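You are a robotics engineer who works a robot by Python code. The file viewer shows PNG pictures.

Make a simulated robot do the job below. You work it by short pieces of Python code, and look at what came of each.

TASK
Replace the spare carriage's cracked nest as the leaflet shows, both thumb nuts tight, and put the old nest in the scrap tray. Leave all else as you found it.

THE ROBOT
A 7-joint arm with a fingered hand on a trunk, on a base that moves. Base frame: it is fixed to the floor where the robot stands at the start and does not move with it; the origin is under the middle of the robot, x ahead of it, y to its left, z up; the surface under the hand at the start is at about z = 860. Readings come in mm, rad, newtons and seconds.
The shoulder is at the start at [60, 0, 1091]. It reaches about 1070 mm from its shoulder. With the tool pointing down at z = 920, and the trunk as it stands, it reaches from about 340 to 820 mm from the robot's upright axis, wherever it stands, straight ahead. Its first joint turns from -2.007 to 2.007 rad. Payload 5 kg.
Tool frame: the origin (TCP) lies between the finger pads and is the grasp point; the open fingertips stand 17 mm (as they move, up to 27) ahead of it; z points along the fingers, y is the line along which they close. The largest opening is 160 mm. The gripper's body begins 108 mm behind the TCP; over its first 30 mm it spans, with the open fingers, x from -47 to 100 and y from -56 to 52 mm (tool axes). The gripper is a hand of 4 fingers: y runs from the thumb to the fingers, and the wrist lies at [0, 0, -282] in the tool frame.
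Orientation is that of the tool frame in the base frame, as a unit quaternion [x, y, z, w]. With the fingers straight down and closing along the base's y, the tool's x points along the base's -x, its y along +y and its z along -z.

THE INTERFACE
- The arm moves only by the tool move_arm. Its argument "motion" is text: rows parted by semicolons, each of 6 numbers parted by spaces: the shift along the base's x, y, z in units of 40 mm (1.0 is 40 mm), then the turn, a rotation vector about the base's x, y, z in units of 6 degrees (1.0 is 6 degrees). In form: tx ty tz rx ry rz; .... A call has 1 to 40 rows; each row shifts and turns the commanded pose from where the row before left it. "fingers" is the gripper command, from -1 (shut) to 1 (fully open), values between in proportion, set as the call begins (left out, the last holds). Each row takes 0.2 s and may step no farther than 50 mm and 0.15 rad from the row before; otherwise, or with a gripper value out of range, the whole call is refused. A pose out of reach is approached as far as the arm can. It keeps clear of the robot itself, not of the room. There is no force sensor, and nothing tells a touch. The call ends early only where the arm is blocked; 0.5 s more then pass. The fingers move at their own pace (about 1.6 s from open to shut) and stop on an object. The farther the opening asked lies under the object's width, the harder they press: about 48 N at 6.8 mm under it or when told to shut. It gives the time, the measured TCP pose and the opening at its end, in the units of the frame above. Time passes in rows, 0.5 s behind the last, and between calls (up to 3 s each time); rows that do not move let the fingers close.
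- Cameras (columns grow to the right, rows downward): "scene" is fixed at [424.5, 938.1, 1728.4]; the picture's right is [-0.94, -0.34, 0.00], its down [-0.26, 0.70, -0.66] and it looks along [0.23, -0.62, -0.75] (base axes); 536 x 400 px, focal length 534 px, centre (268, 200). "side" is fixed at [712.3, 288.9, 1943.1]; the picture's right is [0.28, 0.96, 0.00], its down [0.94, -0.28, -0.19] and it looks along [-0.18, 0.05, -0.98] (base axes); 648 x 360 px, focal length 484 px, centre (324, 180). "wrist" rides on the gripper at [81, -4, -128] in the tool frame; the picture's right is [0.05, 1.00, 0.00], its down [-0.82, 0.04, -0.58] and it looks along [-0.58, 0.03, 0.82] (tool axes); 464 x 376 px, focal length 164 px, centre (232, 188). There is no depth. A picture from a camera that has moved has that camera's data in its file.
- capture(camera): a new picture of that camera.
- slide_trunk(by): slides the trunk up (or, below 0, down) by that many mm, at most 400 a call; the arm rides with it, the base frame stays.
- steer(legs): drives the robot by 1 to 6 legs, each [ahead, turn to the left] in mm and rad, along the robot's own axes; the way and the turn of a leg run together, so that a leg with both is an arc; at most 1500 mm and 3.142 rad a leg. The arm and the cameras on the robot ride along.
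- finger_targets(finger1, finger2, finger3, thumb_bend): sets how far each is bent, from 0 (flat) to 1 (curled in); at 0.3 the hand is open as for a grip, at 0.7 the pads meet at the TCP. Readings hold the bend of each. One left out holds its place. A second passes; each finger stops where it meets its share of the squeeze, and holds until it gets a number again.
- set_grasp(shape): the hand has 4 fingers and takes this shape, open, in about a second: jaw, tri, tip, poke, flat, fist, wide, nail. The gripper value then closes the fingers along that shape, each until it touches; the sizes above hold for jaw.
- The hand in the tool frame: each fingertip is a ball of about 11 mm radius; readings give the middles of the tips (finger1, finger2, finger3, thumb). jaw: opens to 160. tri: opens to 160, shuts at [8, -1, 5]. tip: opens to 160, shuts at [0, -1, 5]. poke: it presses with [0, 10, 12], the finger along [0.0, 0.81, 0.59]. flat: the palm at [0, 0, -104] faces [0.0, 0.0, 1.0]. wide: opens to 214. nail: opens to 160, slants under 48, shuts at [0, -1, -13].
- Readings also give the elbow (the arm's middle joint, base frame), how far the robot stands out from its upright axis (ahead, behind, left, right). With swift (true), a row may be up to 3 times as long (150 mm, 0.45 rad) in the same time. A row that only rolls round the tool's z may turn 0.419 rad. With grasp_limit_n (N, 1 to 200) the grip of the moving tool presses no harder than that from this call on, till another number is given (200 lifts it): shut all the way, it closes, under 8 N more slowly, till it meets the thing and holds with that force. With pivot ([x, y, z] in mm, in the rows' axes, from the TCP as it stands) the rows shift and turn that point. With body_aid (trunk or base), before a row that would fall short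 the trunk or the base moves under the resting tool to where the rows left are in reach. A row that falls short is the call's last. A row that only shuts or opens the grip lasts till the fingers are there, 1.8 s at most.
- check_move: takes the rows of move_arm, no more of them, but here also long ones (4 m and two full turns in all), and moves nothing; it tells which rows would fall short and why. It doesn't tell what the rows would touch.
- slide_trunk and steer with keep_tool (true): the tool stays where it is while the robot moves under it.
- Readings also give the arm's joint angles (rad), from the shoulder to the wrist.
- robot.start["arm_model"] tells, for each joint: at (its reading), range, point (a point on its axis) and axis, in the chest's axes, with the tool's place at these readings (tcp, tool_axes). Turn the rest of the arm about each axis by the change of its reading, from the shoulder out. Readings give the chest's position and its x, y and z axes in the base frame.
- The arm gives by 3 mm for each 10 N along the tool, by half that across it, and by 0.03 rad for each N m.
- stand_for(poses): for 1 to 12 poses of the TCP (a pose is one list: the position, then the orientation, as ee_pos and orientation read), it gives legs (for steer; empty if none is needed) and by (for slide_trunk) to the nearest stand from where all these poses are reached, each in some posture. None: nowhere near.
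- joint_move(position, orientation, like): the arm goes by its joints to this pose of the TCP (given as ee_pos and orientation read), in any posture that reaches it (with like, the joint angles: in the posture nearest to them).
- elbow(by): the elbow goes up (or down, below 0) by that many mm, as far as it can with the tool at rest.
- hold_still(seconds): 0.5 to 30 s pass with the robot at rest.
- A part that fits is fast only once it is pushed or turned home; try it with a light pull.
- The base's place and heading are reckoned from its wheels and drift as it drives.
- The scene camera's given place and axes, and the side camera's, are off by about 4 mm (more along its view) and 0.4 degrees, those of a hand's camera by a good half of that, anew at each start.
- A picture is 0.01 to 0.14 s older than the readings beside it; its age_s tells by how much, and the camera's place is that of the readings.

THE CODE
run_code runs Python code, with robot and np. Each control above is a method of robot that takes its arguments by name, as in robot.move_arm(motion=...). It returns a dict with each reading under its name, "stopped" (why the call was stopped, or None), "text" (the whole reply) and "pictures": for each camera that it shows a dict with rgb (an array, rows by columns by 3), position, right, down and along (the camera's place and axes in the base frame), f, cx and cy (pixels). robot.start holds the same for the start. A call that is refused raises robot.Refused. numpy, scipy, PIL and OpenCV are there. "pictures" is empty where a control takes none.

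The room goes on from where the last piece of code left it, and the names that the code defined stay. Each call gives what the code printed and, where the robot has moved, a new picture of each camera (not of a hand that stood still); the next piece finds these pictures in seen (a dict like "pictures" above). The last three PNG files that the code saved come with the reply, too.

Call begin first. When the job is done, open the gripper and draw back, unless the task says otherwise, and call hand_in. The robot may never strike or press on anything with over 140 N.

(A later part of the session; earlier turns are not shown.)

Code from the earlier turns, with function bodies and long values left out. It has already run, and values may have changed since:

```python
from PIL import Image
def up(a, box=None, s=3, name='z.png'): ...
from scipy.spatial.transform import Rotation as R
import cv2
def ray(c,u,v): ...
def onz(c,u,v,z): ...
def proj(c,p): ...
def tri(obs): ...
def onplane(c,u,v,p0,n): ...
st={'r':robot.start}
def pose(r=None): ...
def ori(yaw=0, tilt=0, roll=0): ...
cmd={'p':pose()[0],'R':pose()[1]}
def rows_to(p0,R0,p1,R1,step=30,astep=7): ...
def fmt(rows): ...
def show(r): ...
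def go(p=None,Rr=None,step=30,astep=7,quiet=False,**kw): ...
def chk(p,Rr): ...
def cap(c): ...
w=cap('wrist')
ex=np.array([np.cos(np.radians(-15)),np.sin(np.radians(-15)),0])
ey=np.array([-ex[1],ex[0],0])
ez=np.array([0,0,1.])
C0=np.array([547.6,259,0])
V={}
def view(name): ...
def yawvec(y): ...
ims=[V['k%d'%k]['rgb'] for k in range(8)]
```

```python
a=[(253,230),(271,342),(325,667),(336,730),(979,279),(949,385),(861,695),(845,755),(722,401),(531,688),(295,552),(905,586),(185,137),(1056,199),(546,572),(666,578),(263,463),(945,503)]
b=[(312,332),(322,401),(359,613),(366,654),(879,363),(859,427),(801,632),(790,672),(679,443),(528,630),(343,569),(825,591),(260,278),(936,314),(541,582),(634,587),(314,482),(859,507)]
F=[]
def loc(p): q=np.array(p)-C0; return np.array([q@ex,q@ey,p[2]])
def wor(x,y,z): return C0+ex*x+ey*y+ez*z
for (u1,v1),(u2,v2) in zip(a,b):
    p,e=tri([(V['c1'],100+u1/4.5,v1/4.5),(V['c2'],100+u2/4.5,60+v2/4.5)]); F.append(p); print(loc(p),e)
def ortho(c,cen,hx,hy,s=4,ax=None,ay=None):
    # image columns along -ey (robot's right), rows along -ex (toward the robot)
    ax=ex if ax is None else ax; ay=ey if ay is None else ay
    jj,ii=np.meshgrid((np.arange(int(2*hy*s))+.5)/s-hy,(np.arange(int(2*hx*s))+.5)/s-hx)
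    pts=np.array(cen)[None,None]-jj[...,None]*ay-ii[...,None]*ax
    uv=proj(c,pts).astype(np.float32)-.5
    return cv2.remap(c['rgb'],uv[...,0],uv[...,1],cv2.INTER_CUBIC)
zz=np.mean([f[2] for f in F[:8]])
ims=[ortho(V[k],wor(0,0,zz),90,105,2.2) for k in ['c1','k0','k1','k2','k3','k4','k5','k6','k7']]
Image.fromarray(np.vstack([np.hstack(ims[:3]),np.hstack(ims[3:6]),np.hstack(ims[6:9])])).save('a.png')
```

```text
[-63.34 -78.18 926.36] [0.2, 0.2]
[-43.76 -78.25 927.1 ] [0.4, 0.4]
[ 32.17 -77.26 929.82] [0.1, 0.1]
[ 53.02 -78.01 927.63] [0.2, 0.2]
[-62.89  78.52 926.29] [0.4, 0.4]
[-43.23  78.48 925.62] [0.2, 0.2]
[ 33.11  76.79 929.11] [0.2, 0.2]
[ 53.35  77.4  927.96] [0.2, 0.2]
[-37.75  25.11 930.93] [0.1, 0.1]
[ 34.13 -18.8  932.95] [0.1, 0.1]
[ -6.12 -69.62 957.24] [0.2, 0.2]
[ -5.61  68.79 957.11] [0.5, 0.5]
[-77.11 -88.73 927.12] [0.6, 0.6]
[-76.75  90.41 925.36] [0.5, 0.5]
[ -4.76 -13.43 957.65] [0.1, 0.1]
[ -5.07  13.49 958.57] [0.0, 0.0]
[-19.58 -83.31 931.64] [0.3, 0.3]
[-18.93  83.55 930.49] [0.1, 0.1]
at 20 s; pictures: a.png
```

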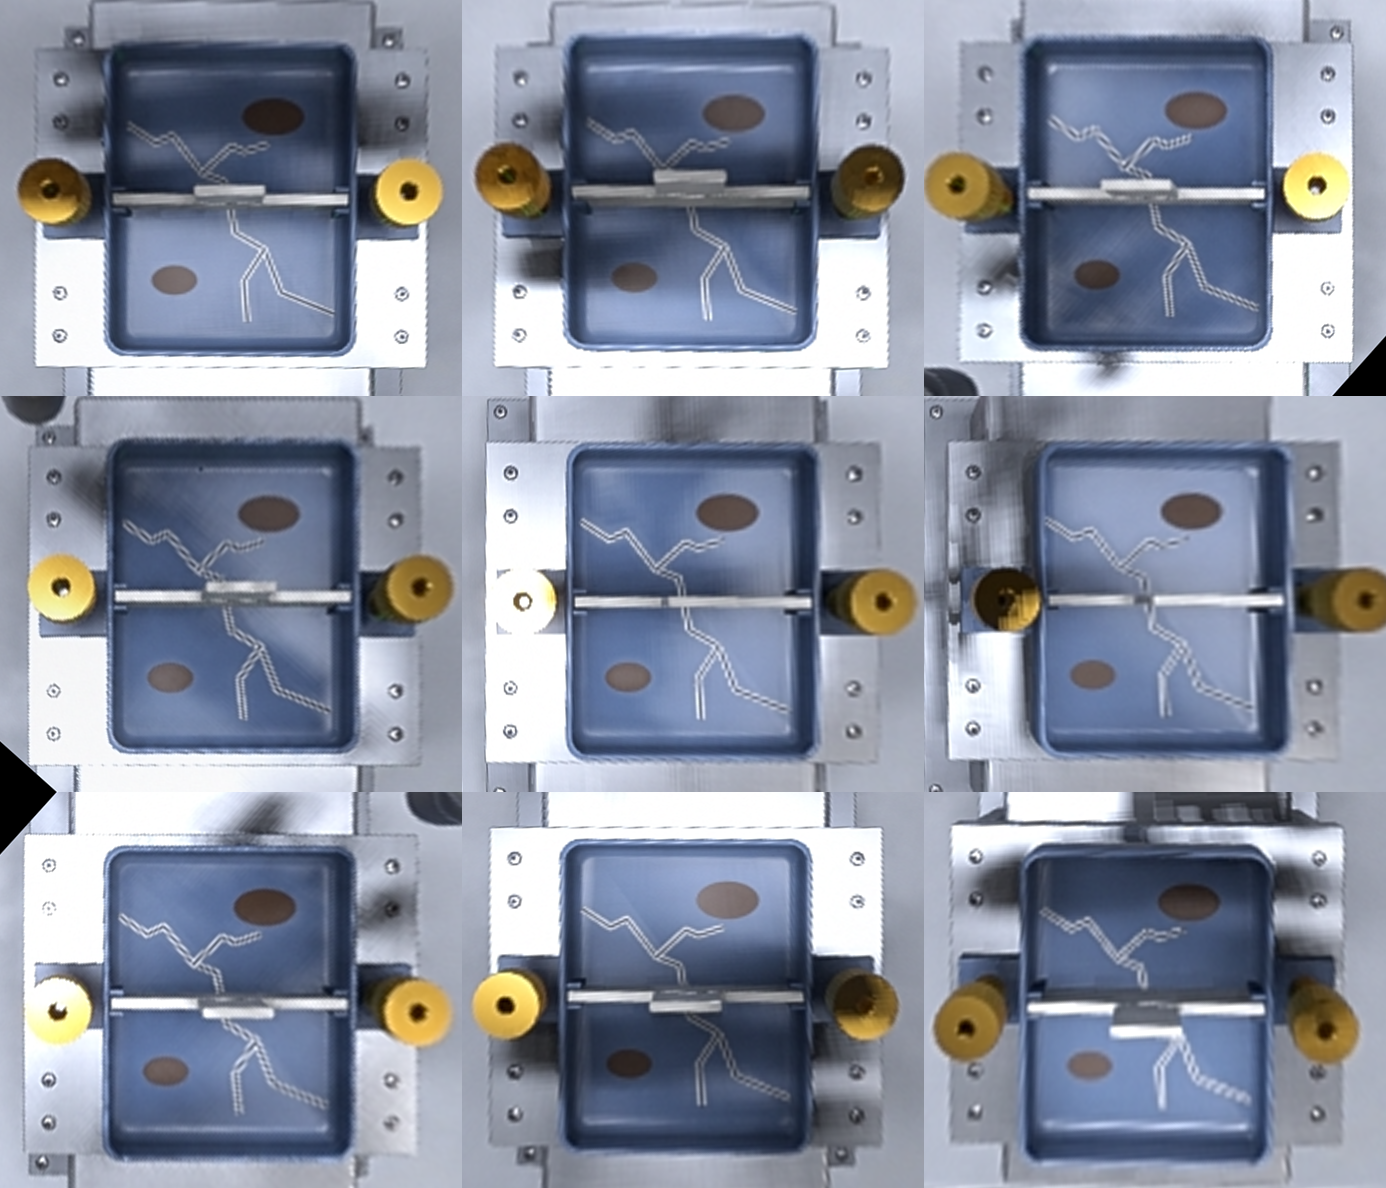

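```python
from scipy.optimize import least_squares
names=['c1','k0','k1','k2','k3','k4','k5','k6','k7']
pk=[[(61,79),(60,122),(60,293),(60,335),(403,80),(402,122),(402,294),(402,336),(273,117),(174,280),(51,190),(409,191)],
[(521,77),(521,120),(520,292),(520,335),(864,78),(864,120),(863,293),(863,335),(734,113),(634,277),(506,175),(872,176)],
[(985,74),(984,116),(986,287),(985,330),(1328,73),(1328,116),(1328,288),(1328,331),(1196,110),(1097,274),(957,184),(1316,185)],
[(54,477),(54,519),(54,691),(54,734),(396,478),(395,520),(396,691),(396,734),(269,513),(170,678),(61,587),(421,586)],
[(511,473),(511,516),(511,687),(510,731),(854,474),(854,517),(853,688),(853,731),(727,512),(628,677),(523,601),(883,601)],
[(973,472),(973,515),(973,686),(973,729),(1316,473),(1315,515),(1315,686),(1315,729),(1192,511),(1093,675),(1006,599),(1367,599)],
[(49,865),(49,908),(49,1080),(48,1123),(392,866),(392,909),(392,1081),(392,1123),(265,907),(166,1071),(58,1011),(417,1012)],
[(515,858),(515,902),(515,1072),(515,1115),(857,859),(857,901),(857,1072),(857,1114),(727,900),(629,1064),(507,1005),(866,1005)],
[(976,857),(976,900),(976,1071),(976,1113),(1319,858),(1319,901),(1319,1071),(1318,1113),(1190,902),(1089,1066),(967,1028),(1326,1029)]]
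OBS=[]
fn=['sL0','sL1','sL2','sL3','sR0','sR1','sR2','sR3','stF','stN','nutL','nutR']
for i,(nm,pp) in enumerate(zip(names,pk)):
    for f,(X,Y) in zip(fn,pp):
        X=X-462*(i%3)+.5;Y=Y-396*(i//3)+.5
        u,v=proj(V[nm],wor(90-Y/2.2,105-X/2.2,zz)); OBS.append((nm,f,u,v))
def camR(c): return R.from_matrix(np.stack([c['right'],c['down'],c['along']],1))
for k in ['k0','k3','k6']:
    c=V[k]; print(c['tR'].inv().apply(c['position']-c['tp']),(c['tR'].inv()*camR(c)).as_rotvec())
MT=np.mean([V['k%d'%k]['tR'].inv().apply(V['k%d'%k]['position']-V['k%d'%k]['tp']) for k in range(8)],0)
MR=R.concatenate([V['k%d'%k]['tR'].inv()*camR(V['k%d'%k]) for k in range(8)]).mean()
def tool_of(c):
    Rt=camR(c)*MR.inv(); return c['position']-Rt.apply(MT),Rt
def mkcam(c,cal,d=np.zeros(6)):
    p,Rt=tool_of(c); p=p+d[:3]; Rt=R.from_rotvec(np.radians(d[3:]))*Rt
    Rc=(Rt*MR*R.from_rotvec(np.radians(cal[3:6]))).as_matrix()
    return dict(rgb=c['rgb'],position=p+Rt.apply(MT+cal[:3]),right=Rc[:,0],down=Rc[:,1],along=Rc[:,2],f=c['f']+cal[6],cx=c['cx'],cy=c['cy'],tp=p,tR=Rt)
def BA(OBS,sp=.6,sr=.17,spx=.3):
    vs=sorted({o[0] for o in OBS}); fs=sorted({o[1] for o in OBS})
    X0=[tri([(V[o[0]],o[2],o[3]) for o in OBS if o[1]==f])[0] for f in fs]
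    ob={v:([fs.index(o[1]) for o in OBS if o[0]==v],np.array([o[2:] for o in OBS if o[0]==v])) for v in vs}
    def res(x):
        cal=x[:7];ds=x[7:7+6*len(vs)].reshape(-1,6);X=x[7+6*len(vs):].reshape(-1,3)
        out=[cal/np.array([3,3,3,.3,.3,.3,.3]),(ds/np.array([sp]*3+[sr]*3)).ravel()]
        for v,d in zip(vs,ds): out.append(((proj(mkcam(V[v],cal,d),X[ob[v][0]])-ob[v][1])/spx).ravel())
        return np.concatenate(out)
    s=least_squares(res,np.r_[np.zeros(7+6*len(vs)),np.ravel(X0)],loss='soft_l1',f_scale=2)
    x=s.x; print('px rms',np.sqrt(np.mean(s.fun[7+6*len(vs):]**2))*spx)
    sd=np.sqrt(np.diag(np.linalg.inv(s.jac.T@s.jac))); print('cal',x[:7],'sd',sd[:7],'pt sd',sd[-3:])
    return x[:7],dict(zip(vs,x[7:7+6*len(vs)].reshape(-1,6))),dict(zip(fs,x[7+6*len(vs):].reshape(-1,3)))
CAL,DS,PT=BA(OBS)
for k,v in DS.items(): print(k,v)
for k,v in PT.items(): print(k,v,loc(v))
```

```text
[  79.11   -2.48 -129.27] [-0.49 -0.47  1.47]
[  81.32   -3.93 -130.74] [-0.49 -0.47  1.47]
[  82.56   -4.85 -128.36] [-0.49 -0.46  1.47]
px rms 0.13049550128723972
cal [-1.98  1.55  0.16 -0.05  0.02  0.1   0.02] sd [0.83 0.55 3.   0.11 0.17 0.22 0.27] pt sd [0.43 0.44 3.49]
c1 [0.35 0.25 0.51 0.   0.04 0.06]
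k0 [-0.41 -0.22 -0.48 -0.01  0.03  0.05]
k1 [-0.5  -0.42 -0.18  0.04  0.02  0.  ]
k2 [ 0.38 -0.16  0.2  -0.04 -0.01 -0.08]
k3 [ 0.31 -0.36 -0.19 -0.07  0.02  0.01]
k4 [-0.22  0.13  0.05  0.03 -0.01 -0.06]
k5 [ 0.84 -0.02 -0.32 -0.04 -0.09  0.03]
k6 [-0.26  0.64  0.4   0.03 -0.01 -0.1 ]
k7 [-0.39  0.2   0.03  0.05  0.03  0.04]
nutL [564.91 329.33 954.77] [ -1.48  72.42 954.77]
nutR [528.04 193.13 955.06] [ -1.85 -68.69 955.06]
sL0 [623.71 321.47 925.86] [ 57.35  80.04 925.86]
sL1 [604.59 326.57 926.26] [ 37.56  80.02 926.26]
sL2 [528.96 347.05 925.78] [-40.79  80.22 925.78]
sL3 [510.04 352.34 925.77] [-60.44  80.44 925.77]
sR0 [582.42 170.12 926.11] [ 56.64 -76.84 926.11]
sR1 [563.71 175.3  926.16] [ 37.23 -76.68 926.16]
sR2 [487.81 195.57 925.52] [-41.34 -76.75 925.52]
sR3 [469.   200.64 925.44] [-60.82 -76.72 925.44]
stF [580.11 232.54 930.27] [ 38.25 -17.14 930.27]
stN [520.68 294.57 930.31] [-35.21  27.39 930.31]
at 20 s; pictures: none, as the robot has not moved
```

```python
MTs=[]
def view(name):
    r=robot.capture(camera='wrist'); c=dict(r['pictures']['wrist']); c['cp'],c['cR']=cmd['p'].copy(),cmd['R']; V[name]=c
    if 'ee_pos' in r:
        c['tp'],c['tR']=pose(r)
    else: c['tp'],c['tR']=pose()
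    MTs.append((camR(c)*MR.inv()).inv().apply(c['position']-c['tp']))
    p,Rt=tool_of(c); print(name,'tool by cam - cmd',p-cmd['p'],np.degrees((Rt*cmd['R'].inv()).as_rotvec()),'MT',MTs[-1])
    return c
print(MT, robot.capture(camera='wrist').keys())
B0=np.array([490,-45,0.])
go([540,150,1040],ori(-195),quiet=True)
go(B0+[10,0,1000],ori(-195),quiet=True)
go(B0+[-10,0,960],ori(-195),quiet=True);view('b0')
go(B0+[-60,15,950],ori(-195),quiet=True);view('b1')
go(B0+[-30,-10,950],ori(-105),quiet=True);view('b2')
go(B0+[10,-20,950],ori(-60),quiet=True);view('b3')
go(B0+[40,-10,950],ori(-15),quiet=True);view('b4')
go(B0+[-50,15,930],ori(-15),quiet=True);view('b5')
ims=[V['b%d'%k]['rgb'] for k in range(6)]
Image.fromarray(np.vstack([np.hstack(ims[:3]),np.hstack(ims[3:6])])).save('a.png')
up(V['b4']['rgb'],(100,0,364,220),4.5,'b.png');up(V['b5']['rgb'],(100,0,364,220),4.5,'c.png')
```

```text
[  80.51   -3.87 -128.68] dict_keys(['stopped', 'text', 'taken', 'pictures'])
b0 tool by cam - cmd [-0.55  0.49  0.2 ] [0.15 0.18 0.33] MT [  80.53   -4.79 -126.58]
b1 tool by cam - cmd [-0.23 -0.39 -0.82] [0.2  0.08 0.33] MT [  80.37   -4.66 -126.76]
b2 tool by cam - cmd [-3.99 -1.08 -0.71] [0.04 0.09 0.01] MT [  80.17   -4.8  -126.47]
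b3 tool by cam - cmd [-2.51  0.16 -1.27] [0.23 0.03 0.05] MT [  81.71   -4.45 -127.11]
b4 tool by cam - cmd [-3.4  -0.66 -1.02] [-0.04 -0.04  0.17] MT [  81.1    -2.01 -127.86]
b5 tool by cam - cmd [-1.75 -2.61  0.21] [-0.11 -0.26  0.03] MT [  80.82   -3.65 -128.79]
at 33 s; pictures: scene, wrist, side, a.png, b.png, c.png
```

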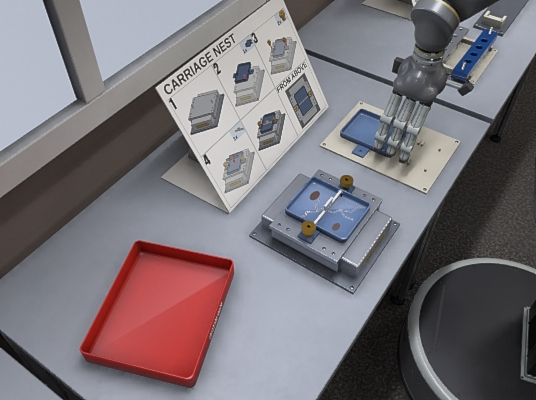

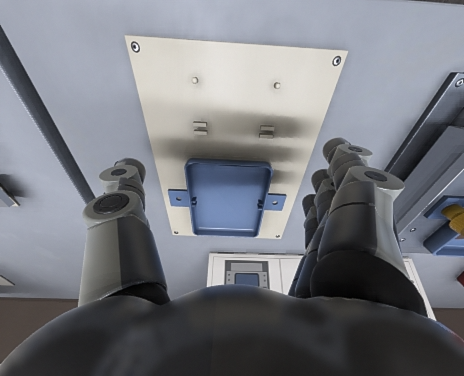

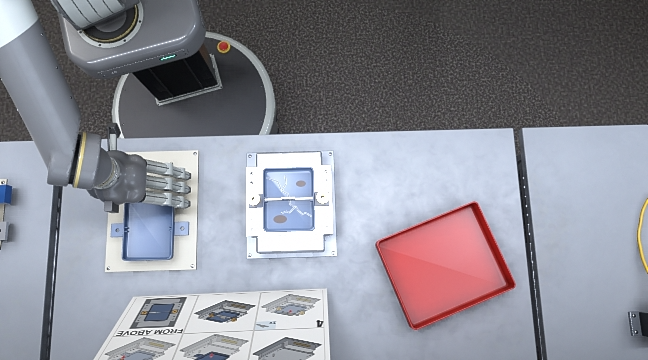

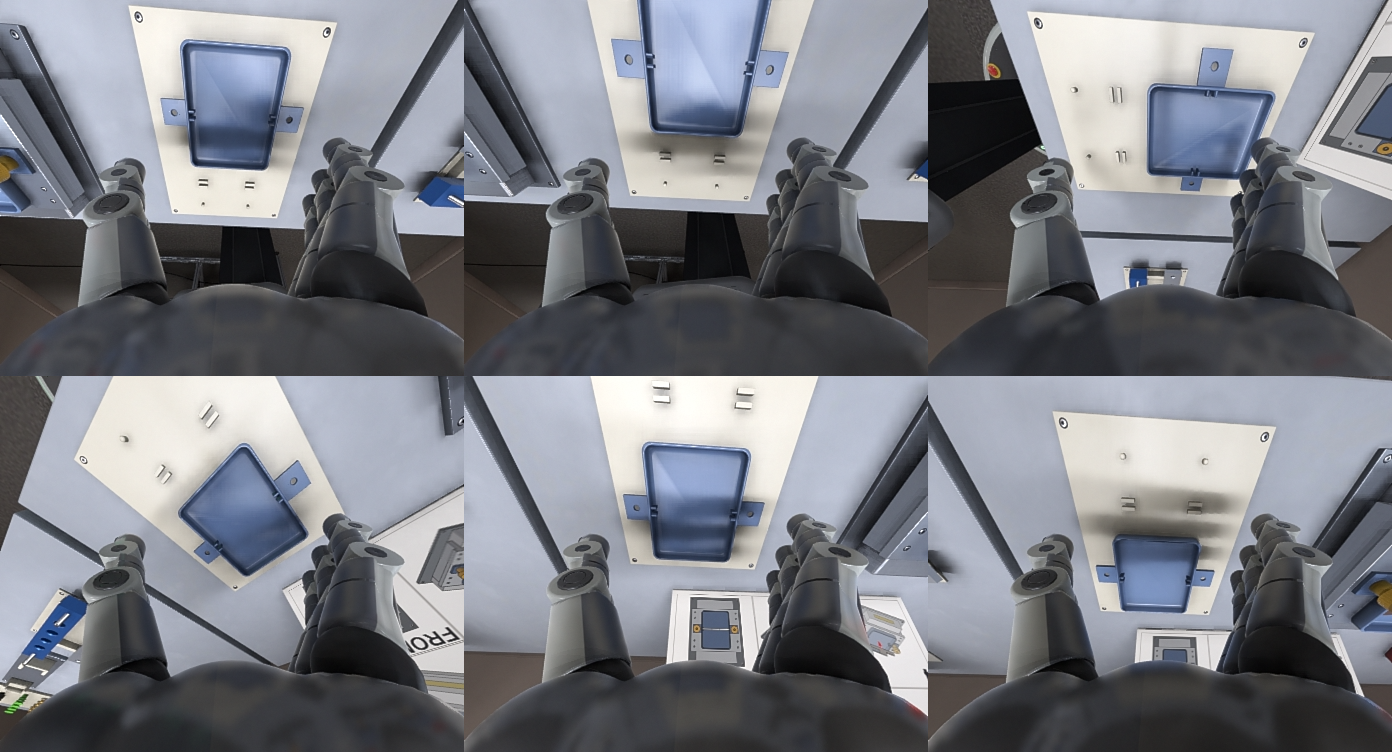

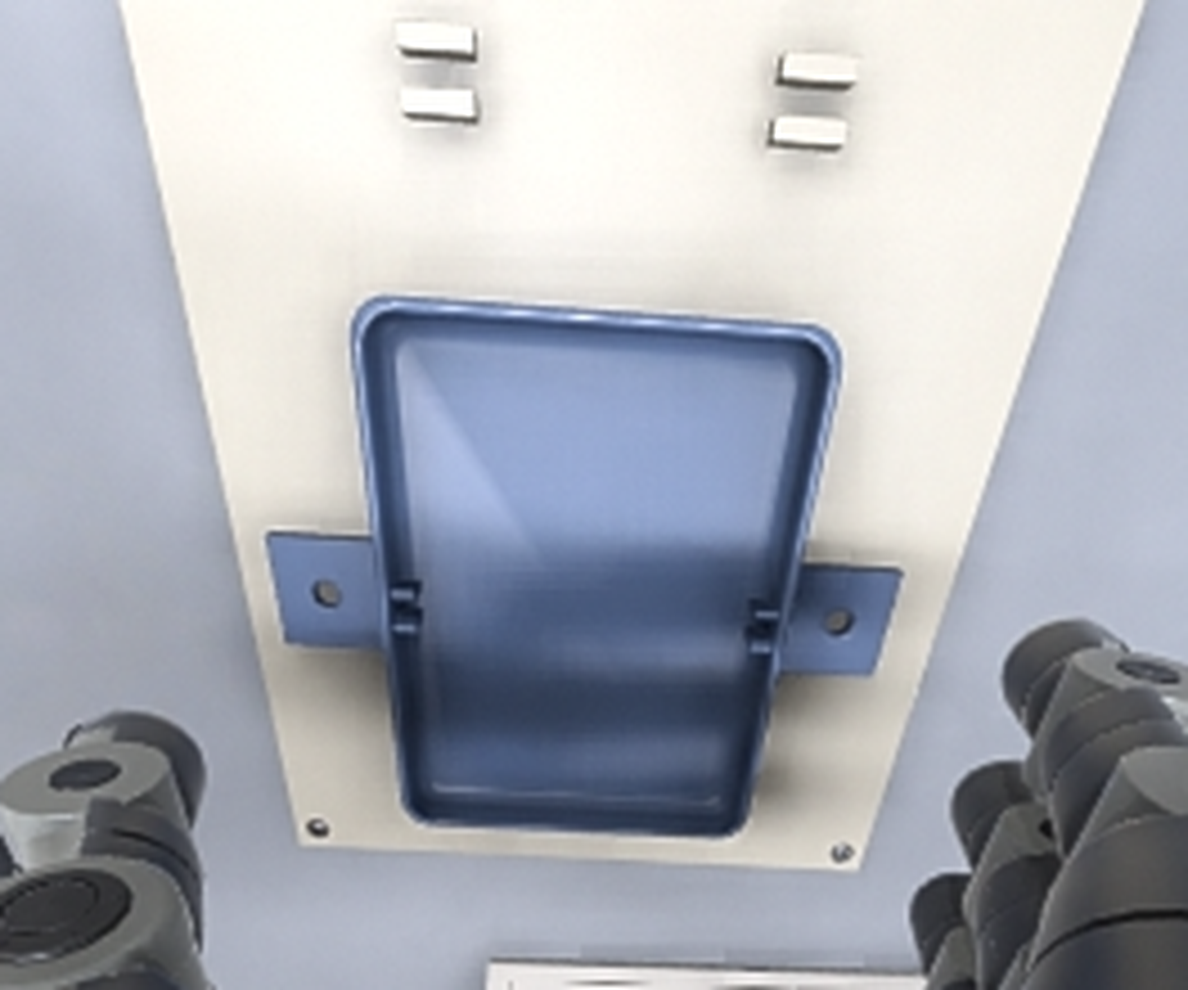

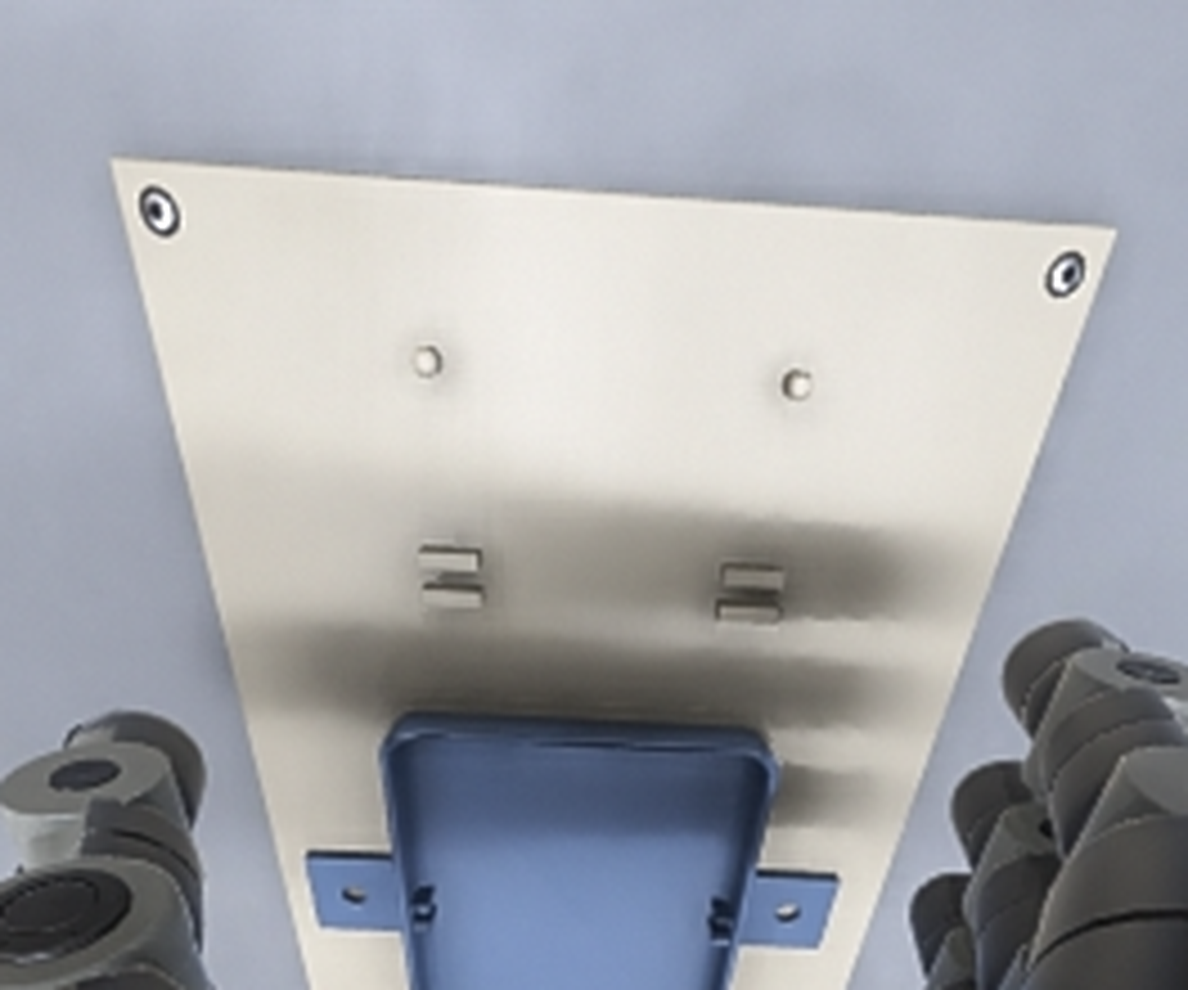

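```python
def cc(k,d=None): return mkcam(V[k],CAL,np.zeros(6) if d is None else d)
for nm,(p1,p2) in {'holeR':((327,592),(354,893)),'holeL':((839,621),(788,910)),'p1':((436,40),(451,559)),'p2':((440,104),(453,596)),'p3':((817,69),(752,574)),'p4':((808,131),(747,610))}.items():
    p,e=tri([(cc('b4'),100+p1[0]/4.5,p1[1]/4.5),(cc('b5'),100+p2[0]/4.5,p2[1]/4.5)]); print(nm,p,loc(p),e)
ims=[ortho(cc('b%d'%k),wor(0,-315,873),140,105,2.2) for k in range(6)]
Image.fromarray(np.vstack([np.hstack(ims[:3]),np.hstack(ims[3:6])])).save('a.png')
```

```text
holeR [ 493.79 -122.26  871.57] [  46.7  -382.19  871.57] [0.4, 0.4]
holeL [531.43  15.43 871.04] [  47.43 -239.46  871.04] [0.3, 0.3]
p1 [400.44 -58.1  872.19] [ -60.08 -344.39  872.19] [0.0, 0.0]
p2 [408.99 -60.3  872.39] [ -51.25 -344.29  872.39] [0.2, 0.2]
p3 [419.51  13.21 871.83] [ -60.11 -270.57  871.83] [0.3, 0.3]
p4 [428.09  11.13 871.92] [ -51.29 -270.36  871.92] [0.2, 0.2]
at 33 s; pictures: a.png
```

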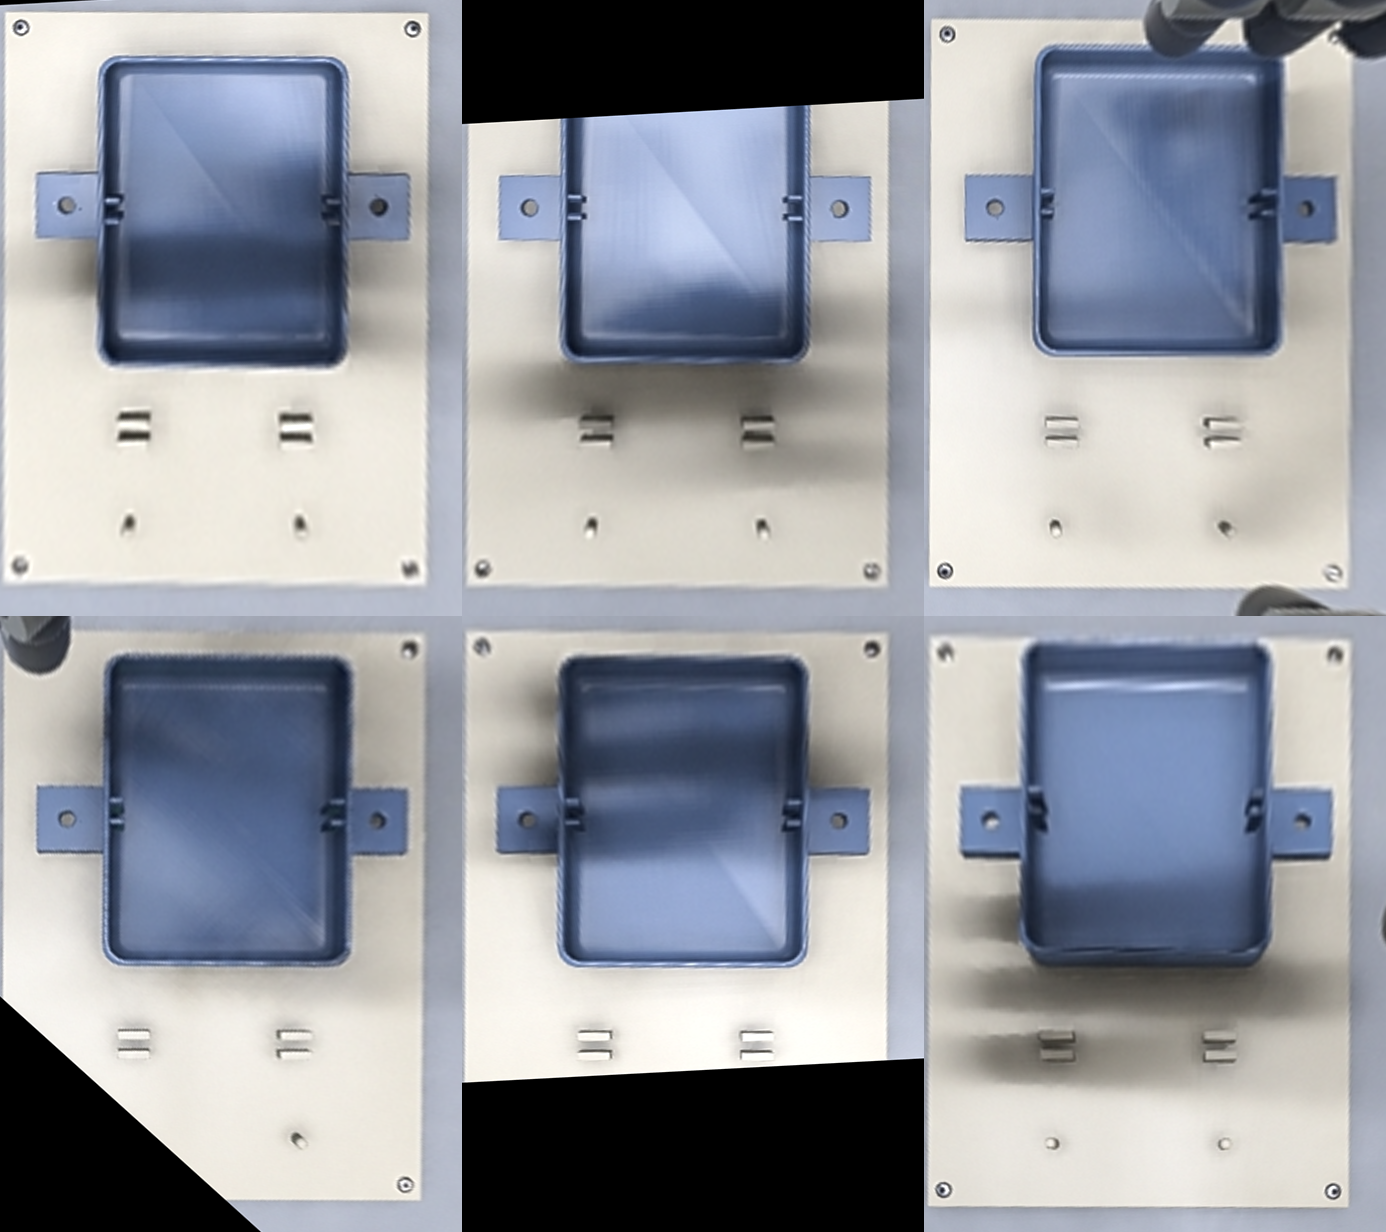

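```python
go([480,0,1040],ori(-15),quiet=True)
go(wor(-10,0,1030),ori(-15),quiet=True)
go(wor(20,0,1005),ori(-15,25),quiet=True);view('t0')
go(wor(20,0,1030),ori(-15,0),quiet=True)
chk(wor(10,0,1010),ori(-15,-40))
r=go(wor(10,0,1010),ori(-15,-40),quiet=True);view('t1');print(r['joint angles'],r['fingertips'])
up(V['t0']['rgb'],(100,20,364,260),4.5,'b.png');up(V['t1']['rgb'],(100,0,364,220),4.5,'c.png')
```

```text
t0 tool by cam - cmd [-3.14  1.96  0.52] [ 0.03  0.1  -0.07] MT [  81.9    -3.31 -127.61]
every row is in reach
fingertips at the last pose, as now bent (base frame): [[560.0, 347.0, 987.0], [582.0, 341.0, 1006.0], [604.0, 336.0, 1026.0], [534.0, 166.0, 1008.0]]
t1 tool by cam - cmd [-3.39 -1.42 -0.64] [-0.16  0.21 -0.22] MT [  81.96   -4.04 -127.89]
[-0.983, 0.223, -0.246, 2.086, -1.147, 0.777, -0.04] [[30.1, 89.7, 5.9], [-0.2, 90.2, 5.4], [-29.8, 90.3, 6.5], [0.5, -91.7, 4.7]]
at 41 s; pictures: scene, wrist, side, b.png, c.png
```

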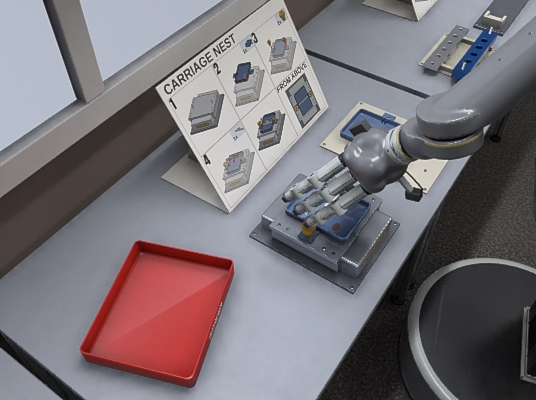

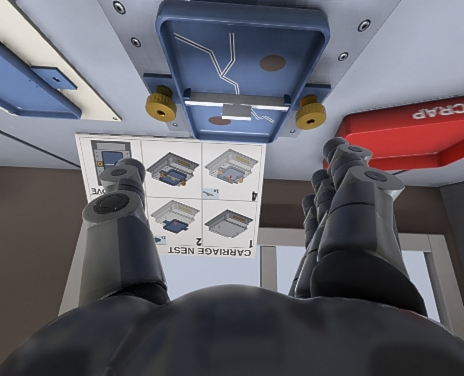

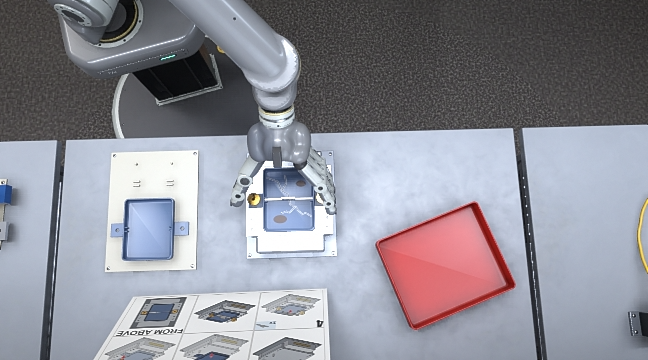

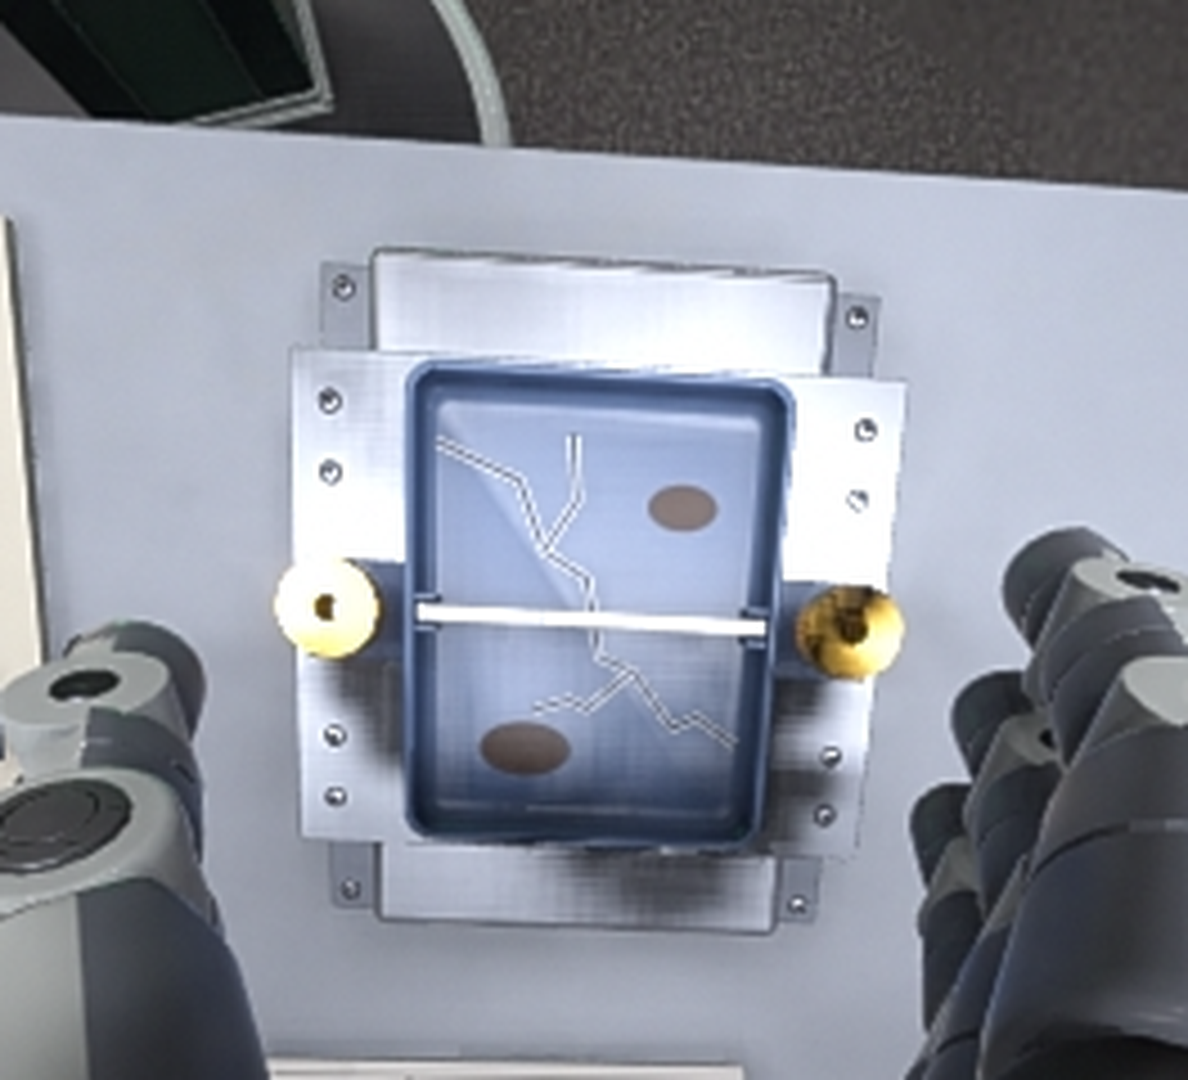

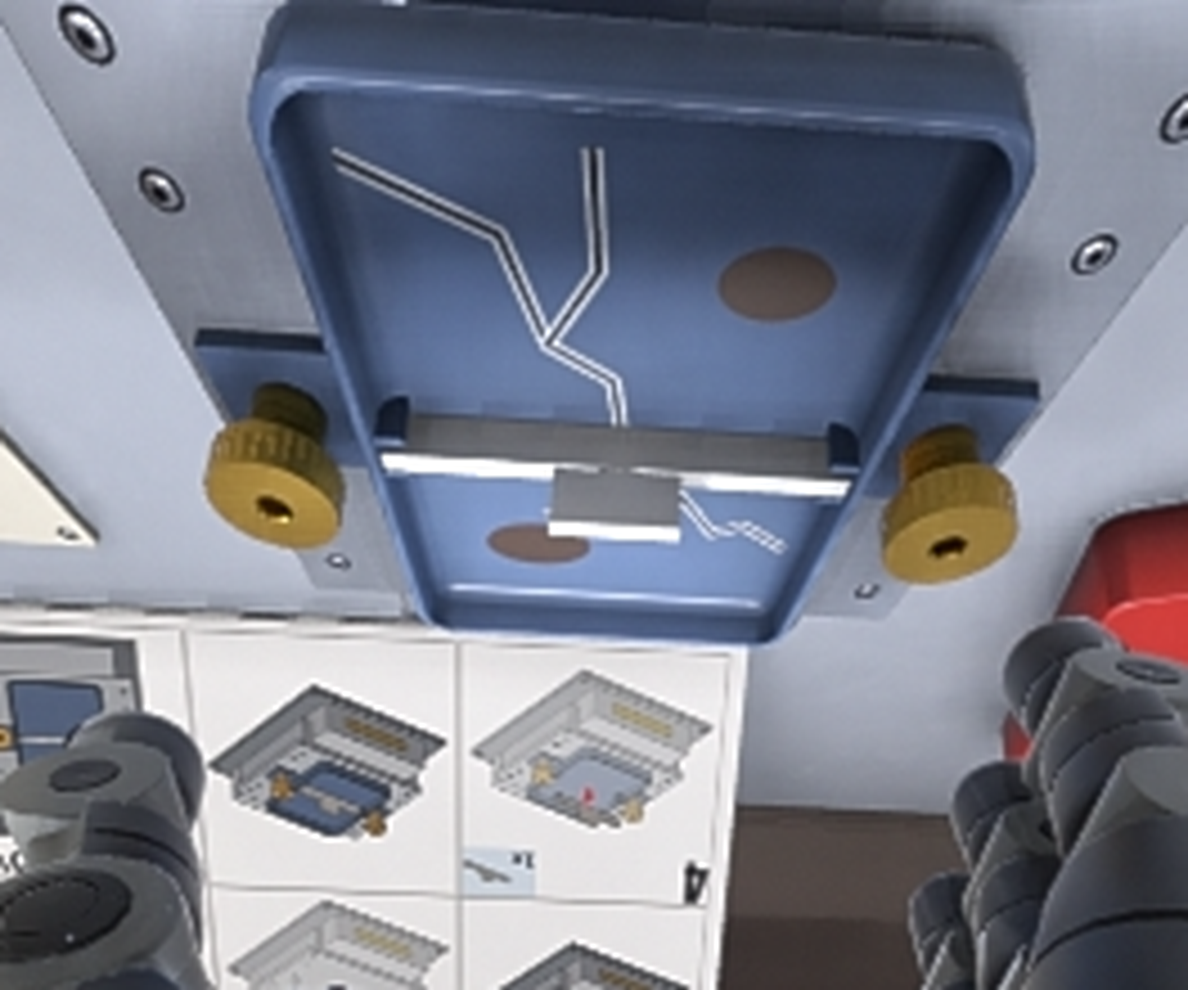

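```python
for f,(X,Y) in dict(sR3=(330,400),sR2=(330,471),sR1=(335,735),sR0=(336,796),sL3=(865,430),sL2=(857,500),sL1=(831,755),sL0=(825,815),stN=(683,508),stF=(526,748),nutR=(327,606),nutL=(853,632)).items(): OBS.append(('t0',f,100+X/4.5,20+Y/4.5))
for f,(X,Y) in dict(sR3=(87,34),sR2=(162,190),sR0=(339,561),sL2=(1094,254),sL0=(867,590),stN=(778,284),nutR=(273,509),nutL=(949,548)).items(): OBS.append(('t1',f,100+X/4.5,Y/4.5))
bp={0:dict(bFL=(21,27),bFR=(412,28),bNL=(20,566),bNR=(410,569),hL=(66,205),hR=(379,207),eLF=(37,173),eRF=(410,174)),
1:dict(bNL=(483,569),bNR=(872,571),hL=(529,208),hR=(840,209),eLF=(499,176),eRF=(871,177),eLN=(499,240),eRN=(870,241)),
2:dict(bFL=(947,34),bNL=(945,571),bNR=(1333,573),hL=(995,208),hR=(1306,209),eLF=(965,175),eRF=(1337,177)),
3:dict(bFR=(409,649),bNR=(405,1185),hL=(67,819),hR=(378,821),eLF=(38,786),eRF=(408,788)),
4:dict(bFL=(482,647),bFR=(872,649),hL=(528,820),hR=(839,821),eLF=(498,787),eRF=(869,789),eLN=(498,852),eRN=(868,853)),
5:dict(bFL=(945,653),bFR=(1335,655),bNL=(944,1190),bNR=(1333,1191),hL=(991,820),hR=(1303,821),eLF=(961,787),eRF=(1333,789))}
for i,dd in bp.items():
    for f,(X,Y) in dd.items():
        X=X-462*(i%3)+.5;Y=Y-616*(i//3)+.5
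        u,v=proj(cc('b%d'%i),wor(140-Y/2.2,-315+105-X/2.2,873)); OBS.append(('b%d'%i,f,u,v))
CAL,DS,PT=BA(OBS,sp=.4,sr=.08)
for k,v in DS.items(): print(k,v)
for k,v in PT.items(): print(k,v,loc(v))
c=cc('t1',DS['t1'])
def L1(X,Y,x): return loc(onplane(c,100+X/4.5,Y/4.5,wor(x,0,0),ex))
print('tab top',L1(549,522,-4),L1(680,528,-4),'bar top',L1(383,455,-4),L1(850,482,-4),'bar bottom',L1(600,424,-4))
print('nut head low',L1(283,416,-15),'top front',L1(276,463,-15),'collar bottom',L1(290,383,-9))
print('rim',L1(650,103,-69),L1(650,15,-69))
```

```text
px rms 0.13721854632860658
cal [-1.2   1.59  1.51 -0.05  0.   -0.01  0.05] sd [0.45 0.36 0.83 0.07 0.11 0.13 0.24] pt sd [0.26 0.26 0.7 ]
b0 [-0.68  0.08 -0.45  0.01  0.02 -0.  ]
b1 [ 0.37 -0.21  0.05 -0.01 -0.01 -0.05]
b2 [ 1.18  0.7   0.22  0.05 -0.04  0.03]
b3 [-0.48 -0.15  0.31 -0.02  0.05  0.07]
b4 [-0.16 -0.28  0.13 -0.02  0.01 -0.01]
b5 [ 0.08  0.01 -0.32  0.   -0.02 -0.01]
c1 [0.43 0.36 0.34 0.02 0.   0.04]
k0 [-0.55 -0.05 -0.66  0.01  0.02  0.03]
k1 [-0.64 -0.17 -0.27  0.02  0.02 -0.01]
k2 [ 0.35 -0.15  0.05 -0.01 -0.01 -0.05]
k3 [ 0.17 -0.51 -0.27 -0.04  0.    0.01]
k4 [-0.24  0.54 -0.12  0.03  0.   -0.03]
k5 [ 0.71 -0.1  -0.36 -0.02 -0.04  0.02]
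k6 [-0.65  0.64  0.27  0.01  0.02 -0.06]
k7 [-0.16  0.12 -0.02  0.01  0.01  0.02]
t0 [ 0.33 -1.08  0.46 -0.03 -0.01  0.01]
t1 [ 0.16  0.14  0.58 -0.02 -0.02  0.01]
bFL [614.97  15.47 866.88] [ 128.1  -217.8   866.88]
bFR [ 567.85 -159.78  866.27] [ 127.95 -399.27  866.27]
bNL [373.36  80.69 866.49] [-122.16 -217.33  866.49]
bNR [326.2  -94.05 866.71] [-122.48 -398.32  866.71]
eLF [547.8   23.89 871.64] [  61.04 -227.05  871.64]
eLN [519.63  31.82 870.84] [  31.78 -226.68  870.84]
eRF [ 503.68 -139.39  871.25] [  60.69 -396.18  871.25]
eRN [ 475.6  -131.22  871.53] [  31.45 -395.56  871.53]
hL [530.16  14.74 871.1 ] [  46.37 -240.45  871.1 ]
hR [ 493.03 -122.07  871.46] [  45.92 -382.21  871.46]
nutL [564.83 330.08 951.77] [ -1.75  73.11 951.77]
nutR [527.74 192.47 951.78] [ -1.96 -69.41 951.78]
sL0 [624.21 322.28 922.2 ] [ 57.62  80.95 922.2 ]
sL1 [604.86 327.39 922.8 ] [ 37.61  80.88 922.8 ]
sL2 [528.52 347.9  922.48] [-41.43  80.94 922.48]
sL3 [509.39 353.23 922.41] [-61.3   81.13 922.41]
sR0 [582.76 169.35 922.42] [ 57.16 -77.5  922.42]
sR1 [563.84 174.61 922.71] [ 37.53 -77.31 922.71]
sR2 [487.23 195.05 922.29] [-41.76 -77.4  922.29]
sR3 [468.22 200.14 922.24] [-61.44 -77.4  922.24]
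stF [580.31 232.46 926.9 ] [ 38.46 -17.17 926.9 ]
stN [520.15 294.95 926.63] [-35.81  27.62 926.63]
tab top [ -4.   -12.15 952.82] [ -4.    15.14 952.52] bar top [ -4.   -47.94 938.55] [ -4.    51.66 938.64] bar bottom [ -4.    -2.43 927.31]
nut head low [-15.   -64.51 940.68] top front [-15.   -64.26 951.7 ] collar bottom [ -9.   -67.31 926.45]
rim [-69.    1.6 941.4] [-69.     1.31 924.94]
at 41 s; pictures: none, as the robot has not moved
```

```python
go(wor(0,0,1060),ori(-15),quiet=True)
def grip(mm,rows=1,**kw):
    f=float(np.clip(mm/80-1,-1,1)); r=robot.move_arm(motion='; '.join(['0 0 0 0 0 0']*rows),fingers=f,**kw); st['r']=r; return r
def ft(r=None):
    r=r or st['r']; print('open',r['opening'],'bend',r['bend'],'tips',r['fingertips'])
ims=[]
for sh in ['nail','tri','tip']:
    r=robot.set_grasp(shape=sh); print(sh); ft(r)
    for mm in [50,26,5]:
        r=grip(mm); ft(r)
        if mm==26: ims.append((cap('wrist')['rgb'],cap('scene')['rgb']))
Image.fromarray(np.hstack([i[0][80:300,130:340] for i in ims])).resize((1575,550),Image.LANCZOS).save('a.png')
Image.fromarray(np.hstack([i[1][60:220,270:390] for i in ims])).resize((1440,640),Image.LANCZOS).save('b.png')
```

```text
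nail
open 160.1 bend [0.03, 0.3, 0.03, 0.26] tips [[29.9, 121.8, -11.7], [-0.2, 90.2, 5.4], [-30.3, 122.0, -12.1], [-0.1, -93.2, 4.1]]
open 51.0 bend [0.02, 0.61, 0.02, 0.44] tips [[29.7, 124.1, -15.6], [0.2, 35.2, -10.6], [-29.9, 123.7, -15.1], [0.3, -36.8, -12.1]]
open 22.6 bend [0.02, 0.71, 0.02, 0.54] tips [[30.1, 122.7, -13.8], [-0.5, 18.5, -12.9], [-29.9, 123.1, -13.4], [-0.1, -23.3, -13.8]]
open 3.5 bend [0.03, 0.75, 0.03, 0.86] tips [[30.1, 122.7, -13.8], [0.2, 9.8, -13.1], [-29.9, 123.1, -13.4], [-0.4, -14.1, -14.7]]
tri
open 159.3 bend [0.29, 0.32, 0.01, 0.31] tips [[29.9, 92.4, 5.9], [-0.3, 87.8, 7.5], [-29.4, 124.9, -15.8], [0.4, -91.1, 4.2]]
open 49.4 bend [0.58, 0.58, 0.05, 0.57] tips [[29.8, 35.1, 7.1], [-0.4, 34.5, 6.8], [-30.4, 120.2, -9.8], [-0.2, -37.6, 4.2]]
open 24.2 bend [0.64, 0.64, 0.02, 0.64] tips [[30.1, 22.5, 6.3], [0.3, 23.2, 4.7], [-29.9, 123.2, -14.2], [-0.4, -24.4, 4.0]]
open 4.9 bend [0.72, 0.71, 0.05, 0.71] tips [[29.9, 5.5, 3.7], [0.5, 9.6, 5.4], [-30.0, 121.7, -12.1], [-0.6, -9.6, 1.6]]
tip
open 159.9 bend [0.08, 0.31, 0.01, 0.31] tips [[29.2, 117.4, -9.9], [0.2, 89.1, 7.2], [-30.4, 124.8, -14.8], [-0.2, -88.7, 7.3]]
open 49.6 bend [0.01, 0.58, 0.01, 0.57] tips [[29.8, 125.2, -15.4], [0.5, 34.8, 6.4], [-30.4, 124.8, -14.8], [-0.2, -37.9, 3.7]]
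open 23.9 bend [0.03, 0.64, 0.02, 0.64] tips [[29.9, 122.0, -11.3], [0.3, 23.1, 5.9], [-30.2, 123.1, -15.0], [0.3, -25.0, 4.0]]
open 4.7 bend [0.02, 0.7, 0.02, 0.69] tips [[30.5, 122.2, -12.6], [-0.6, 11.4, 6.1], [-30.1, 123.8, -14.0], [0.1, -13.6, 4.5]]
at 61 s; pictures: scene, wrist, side, a.png, b.png
```

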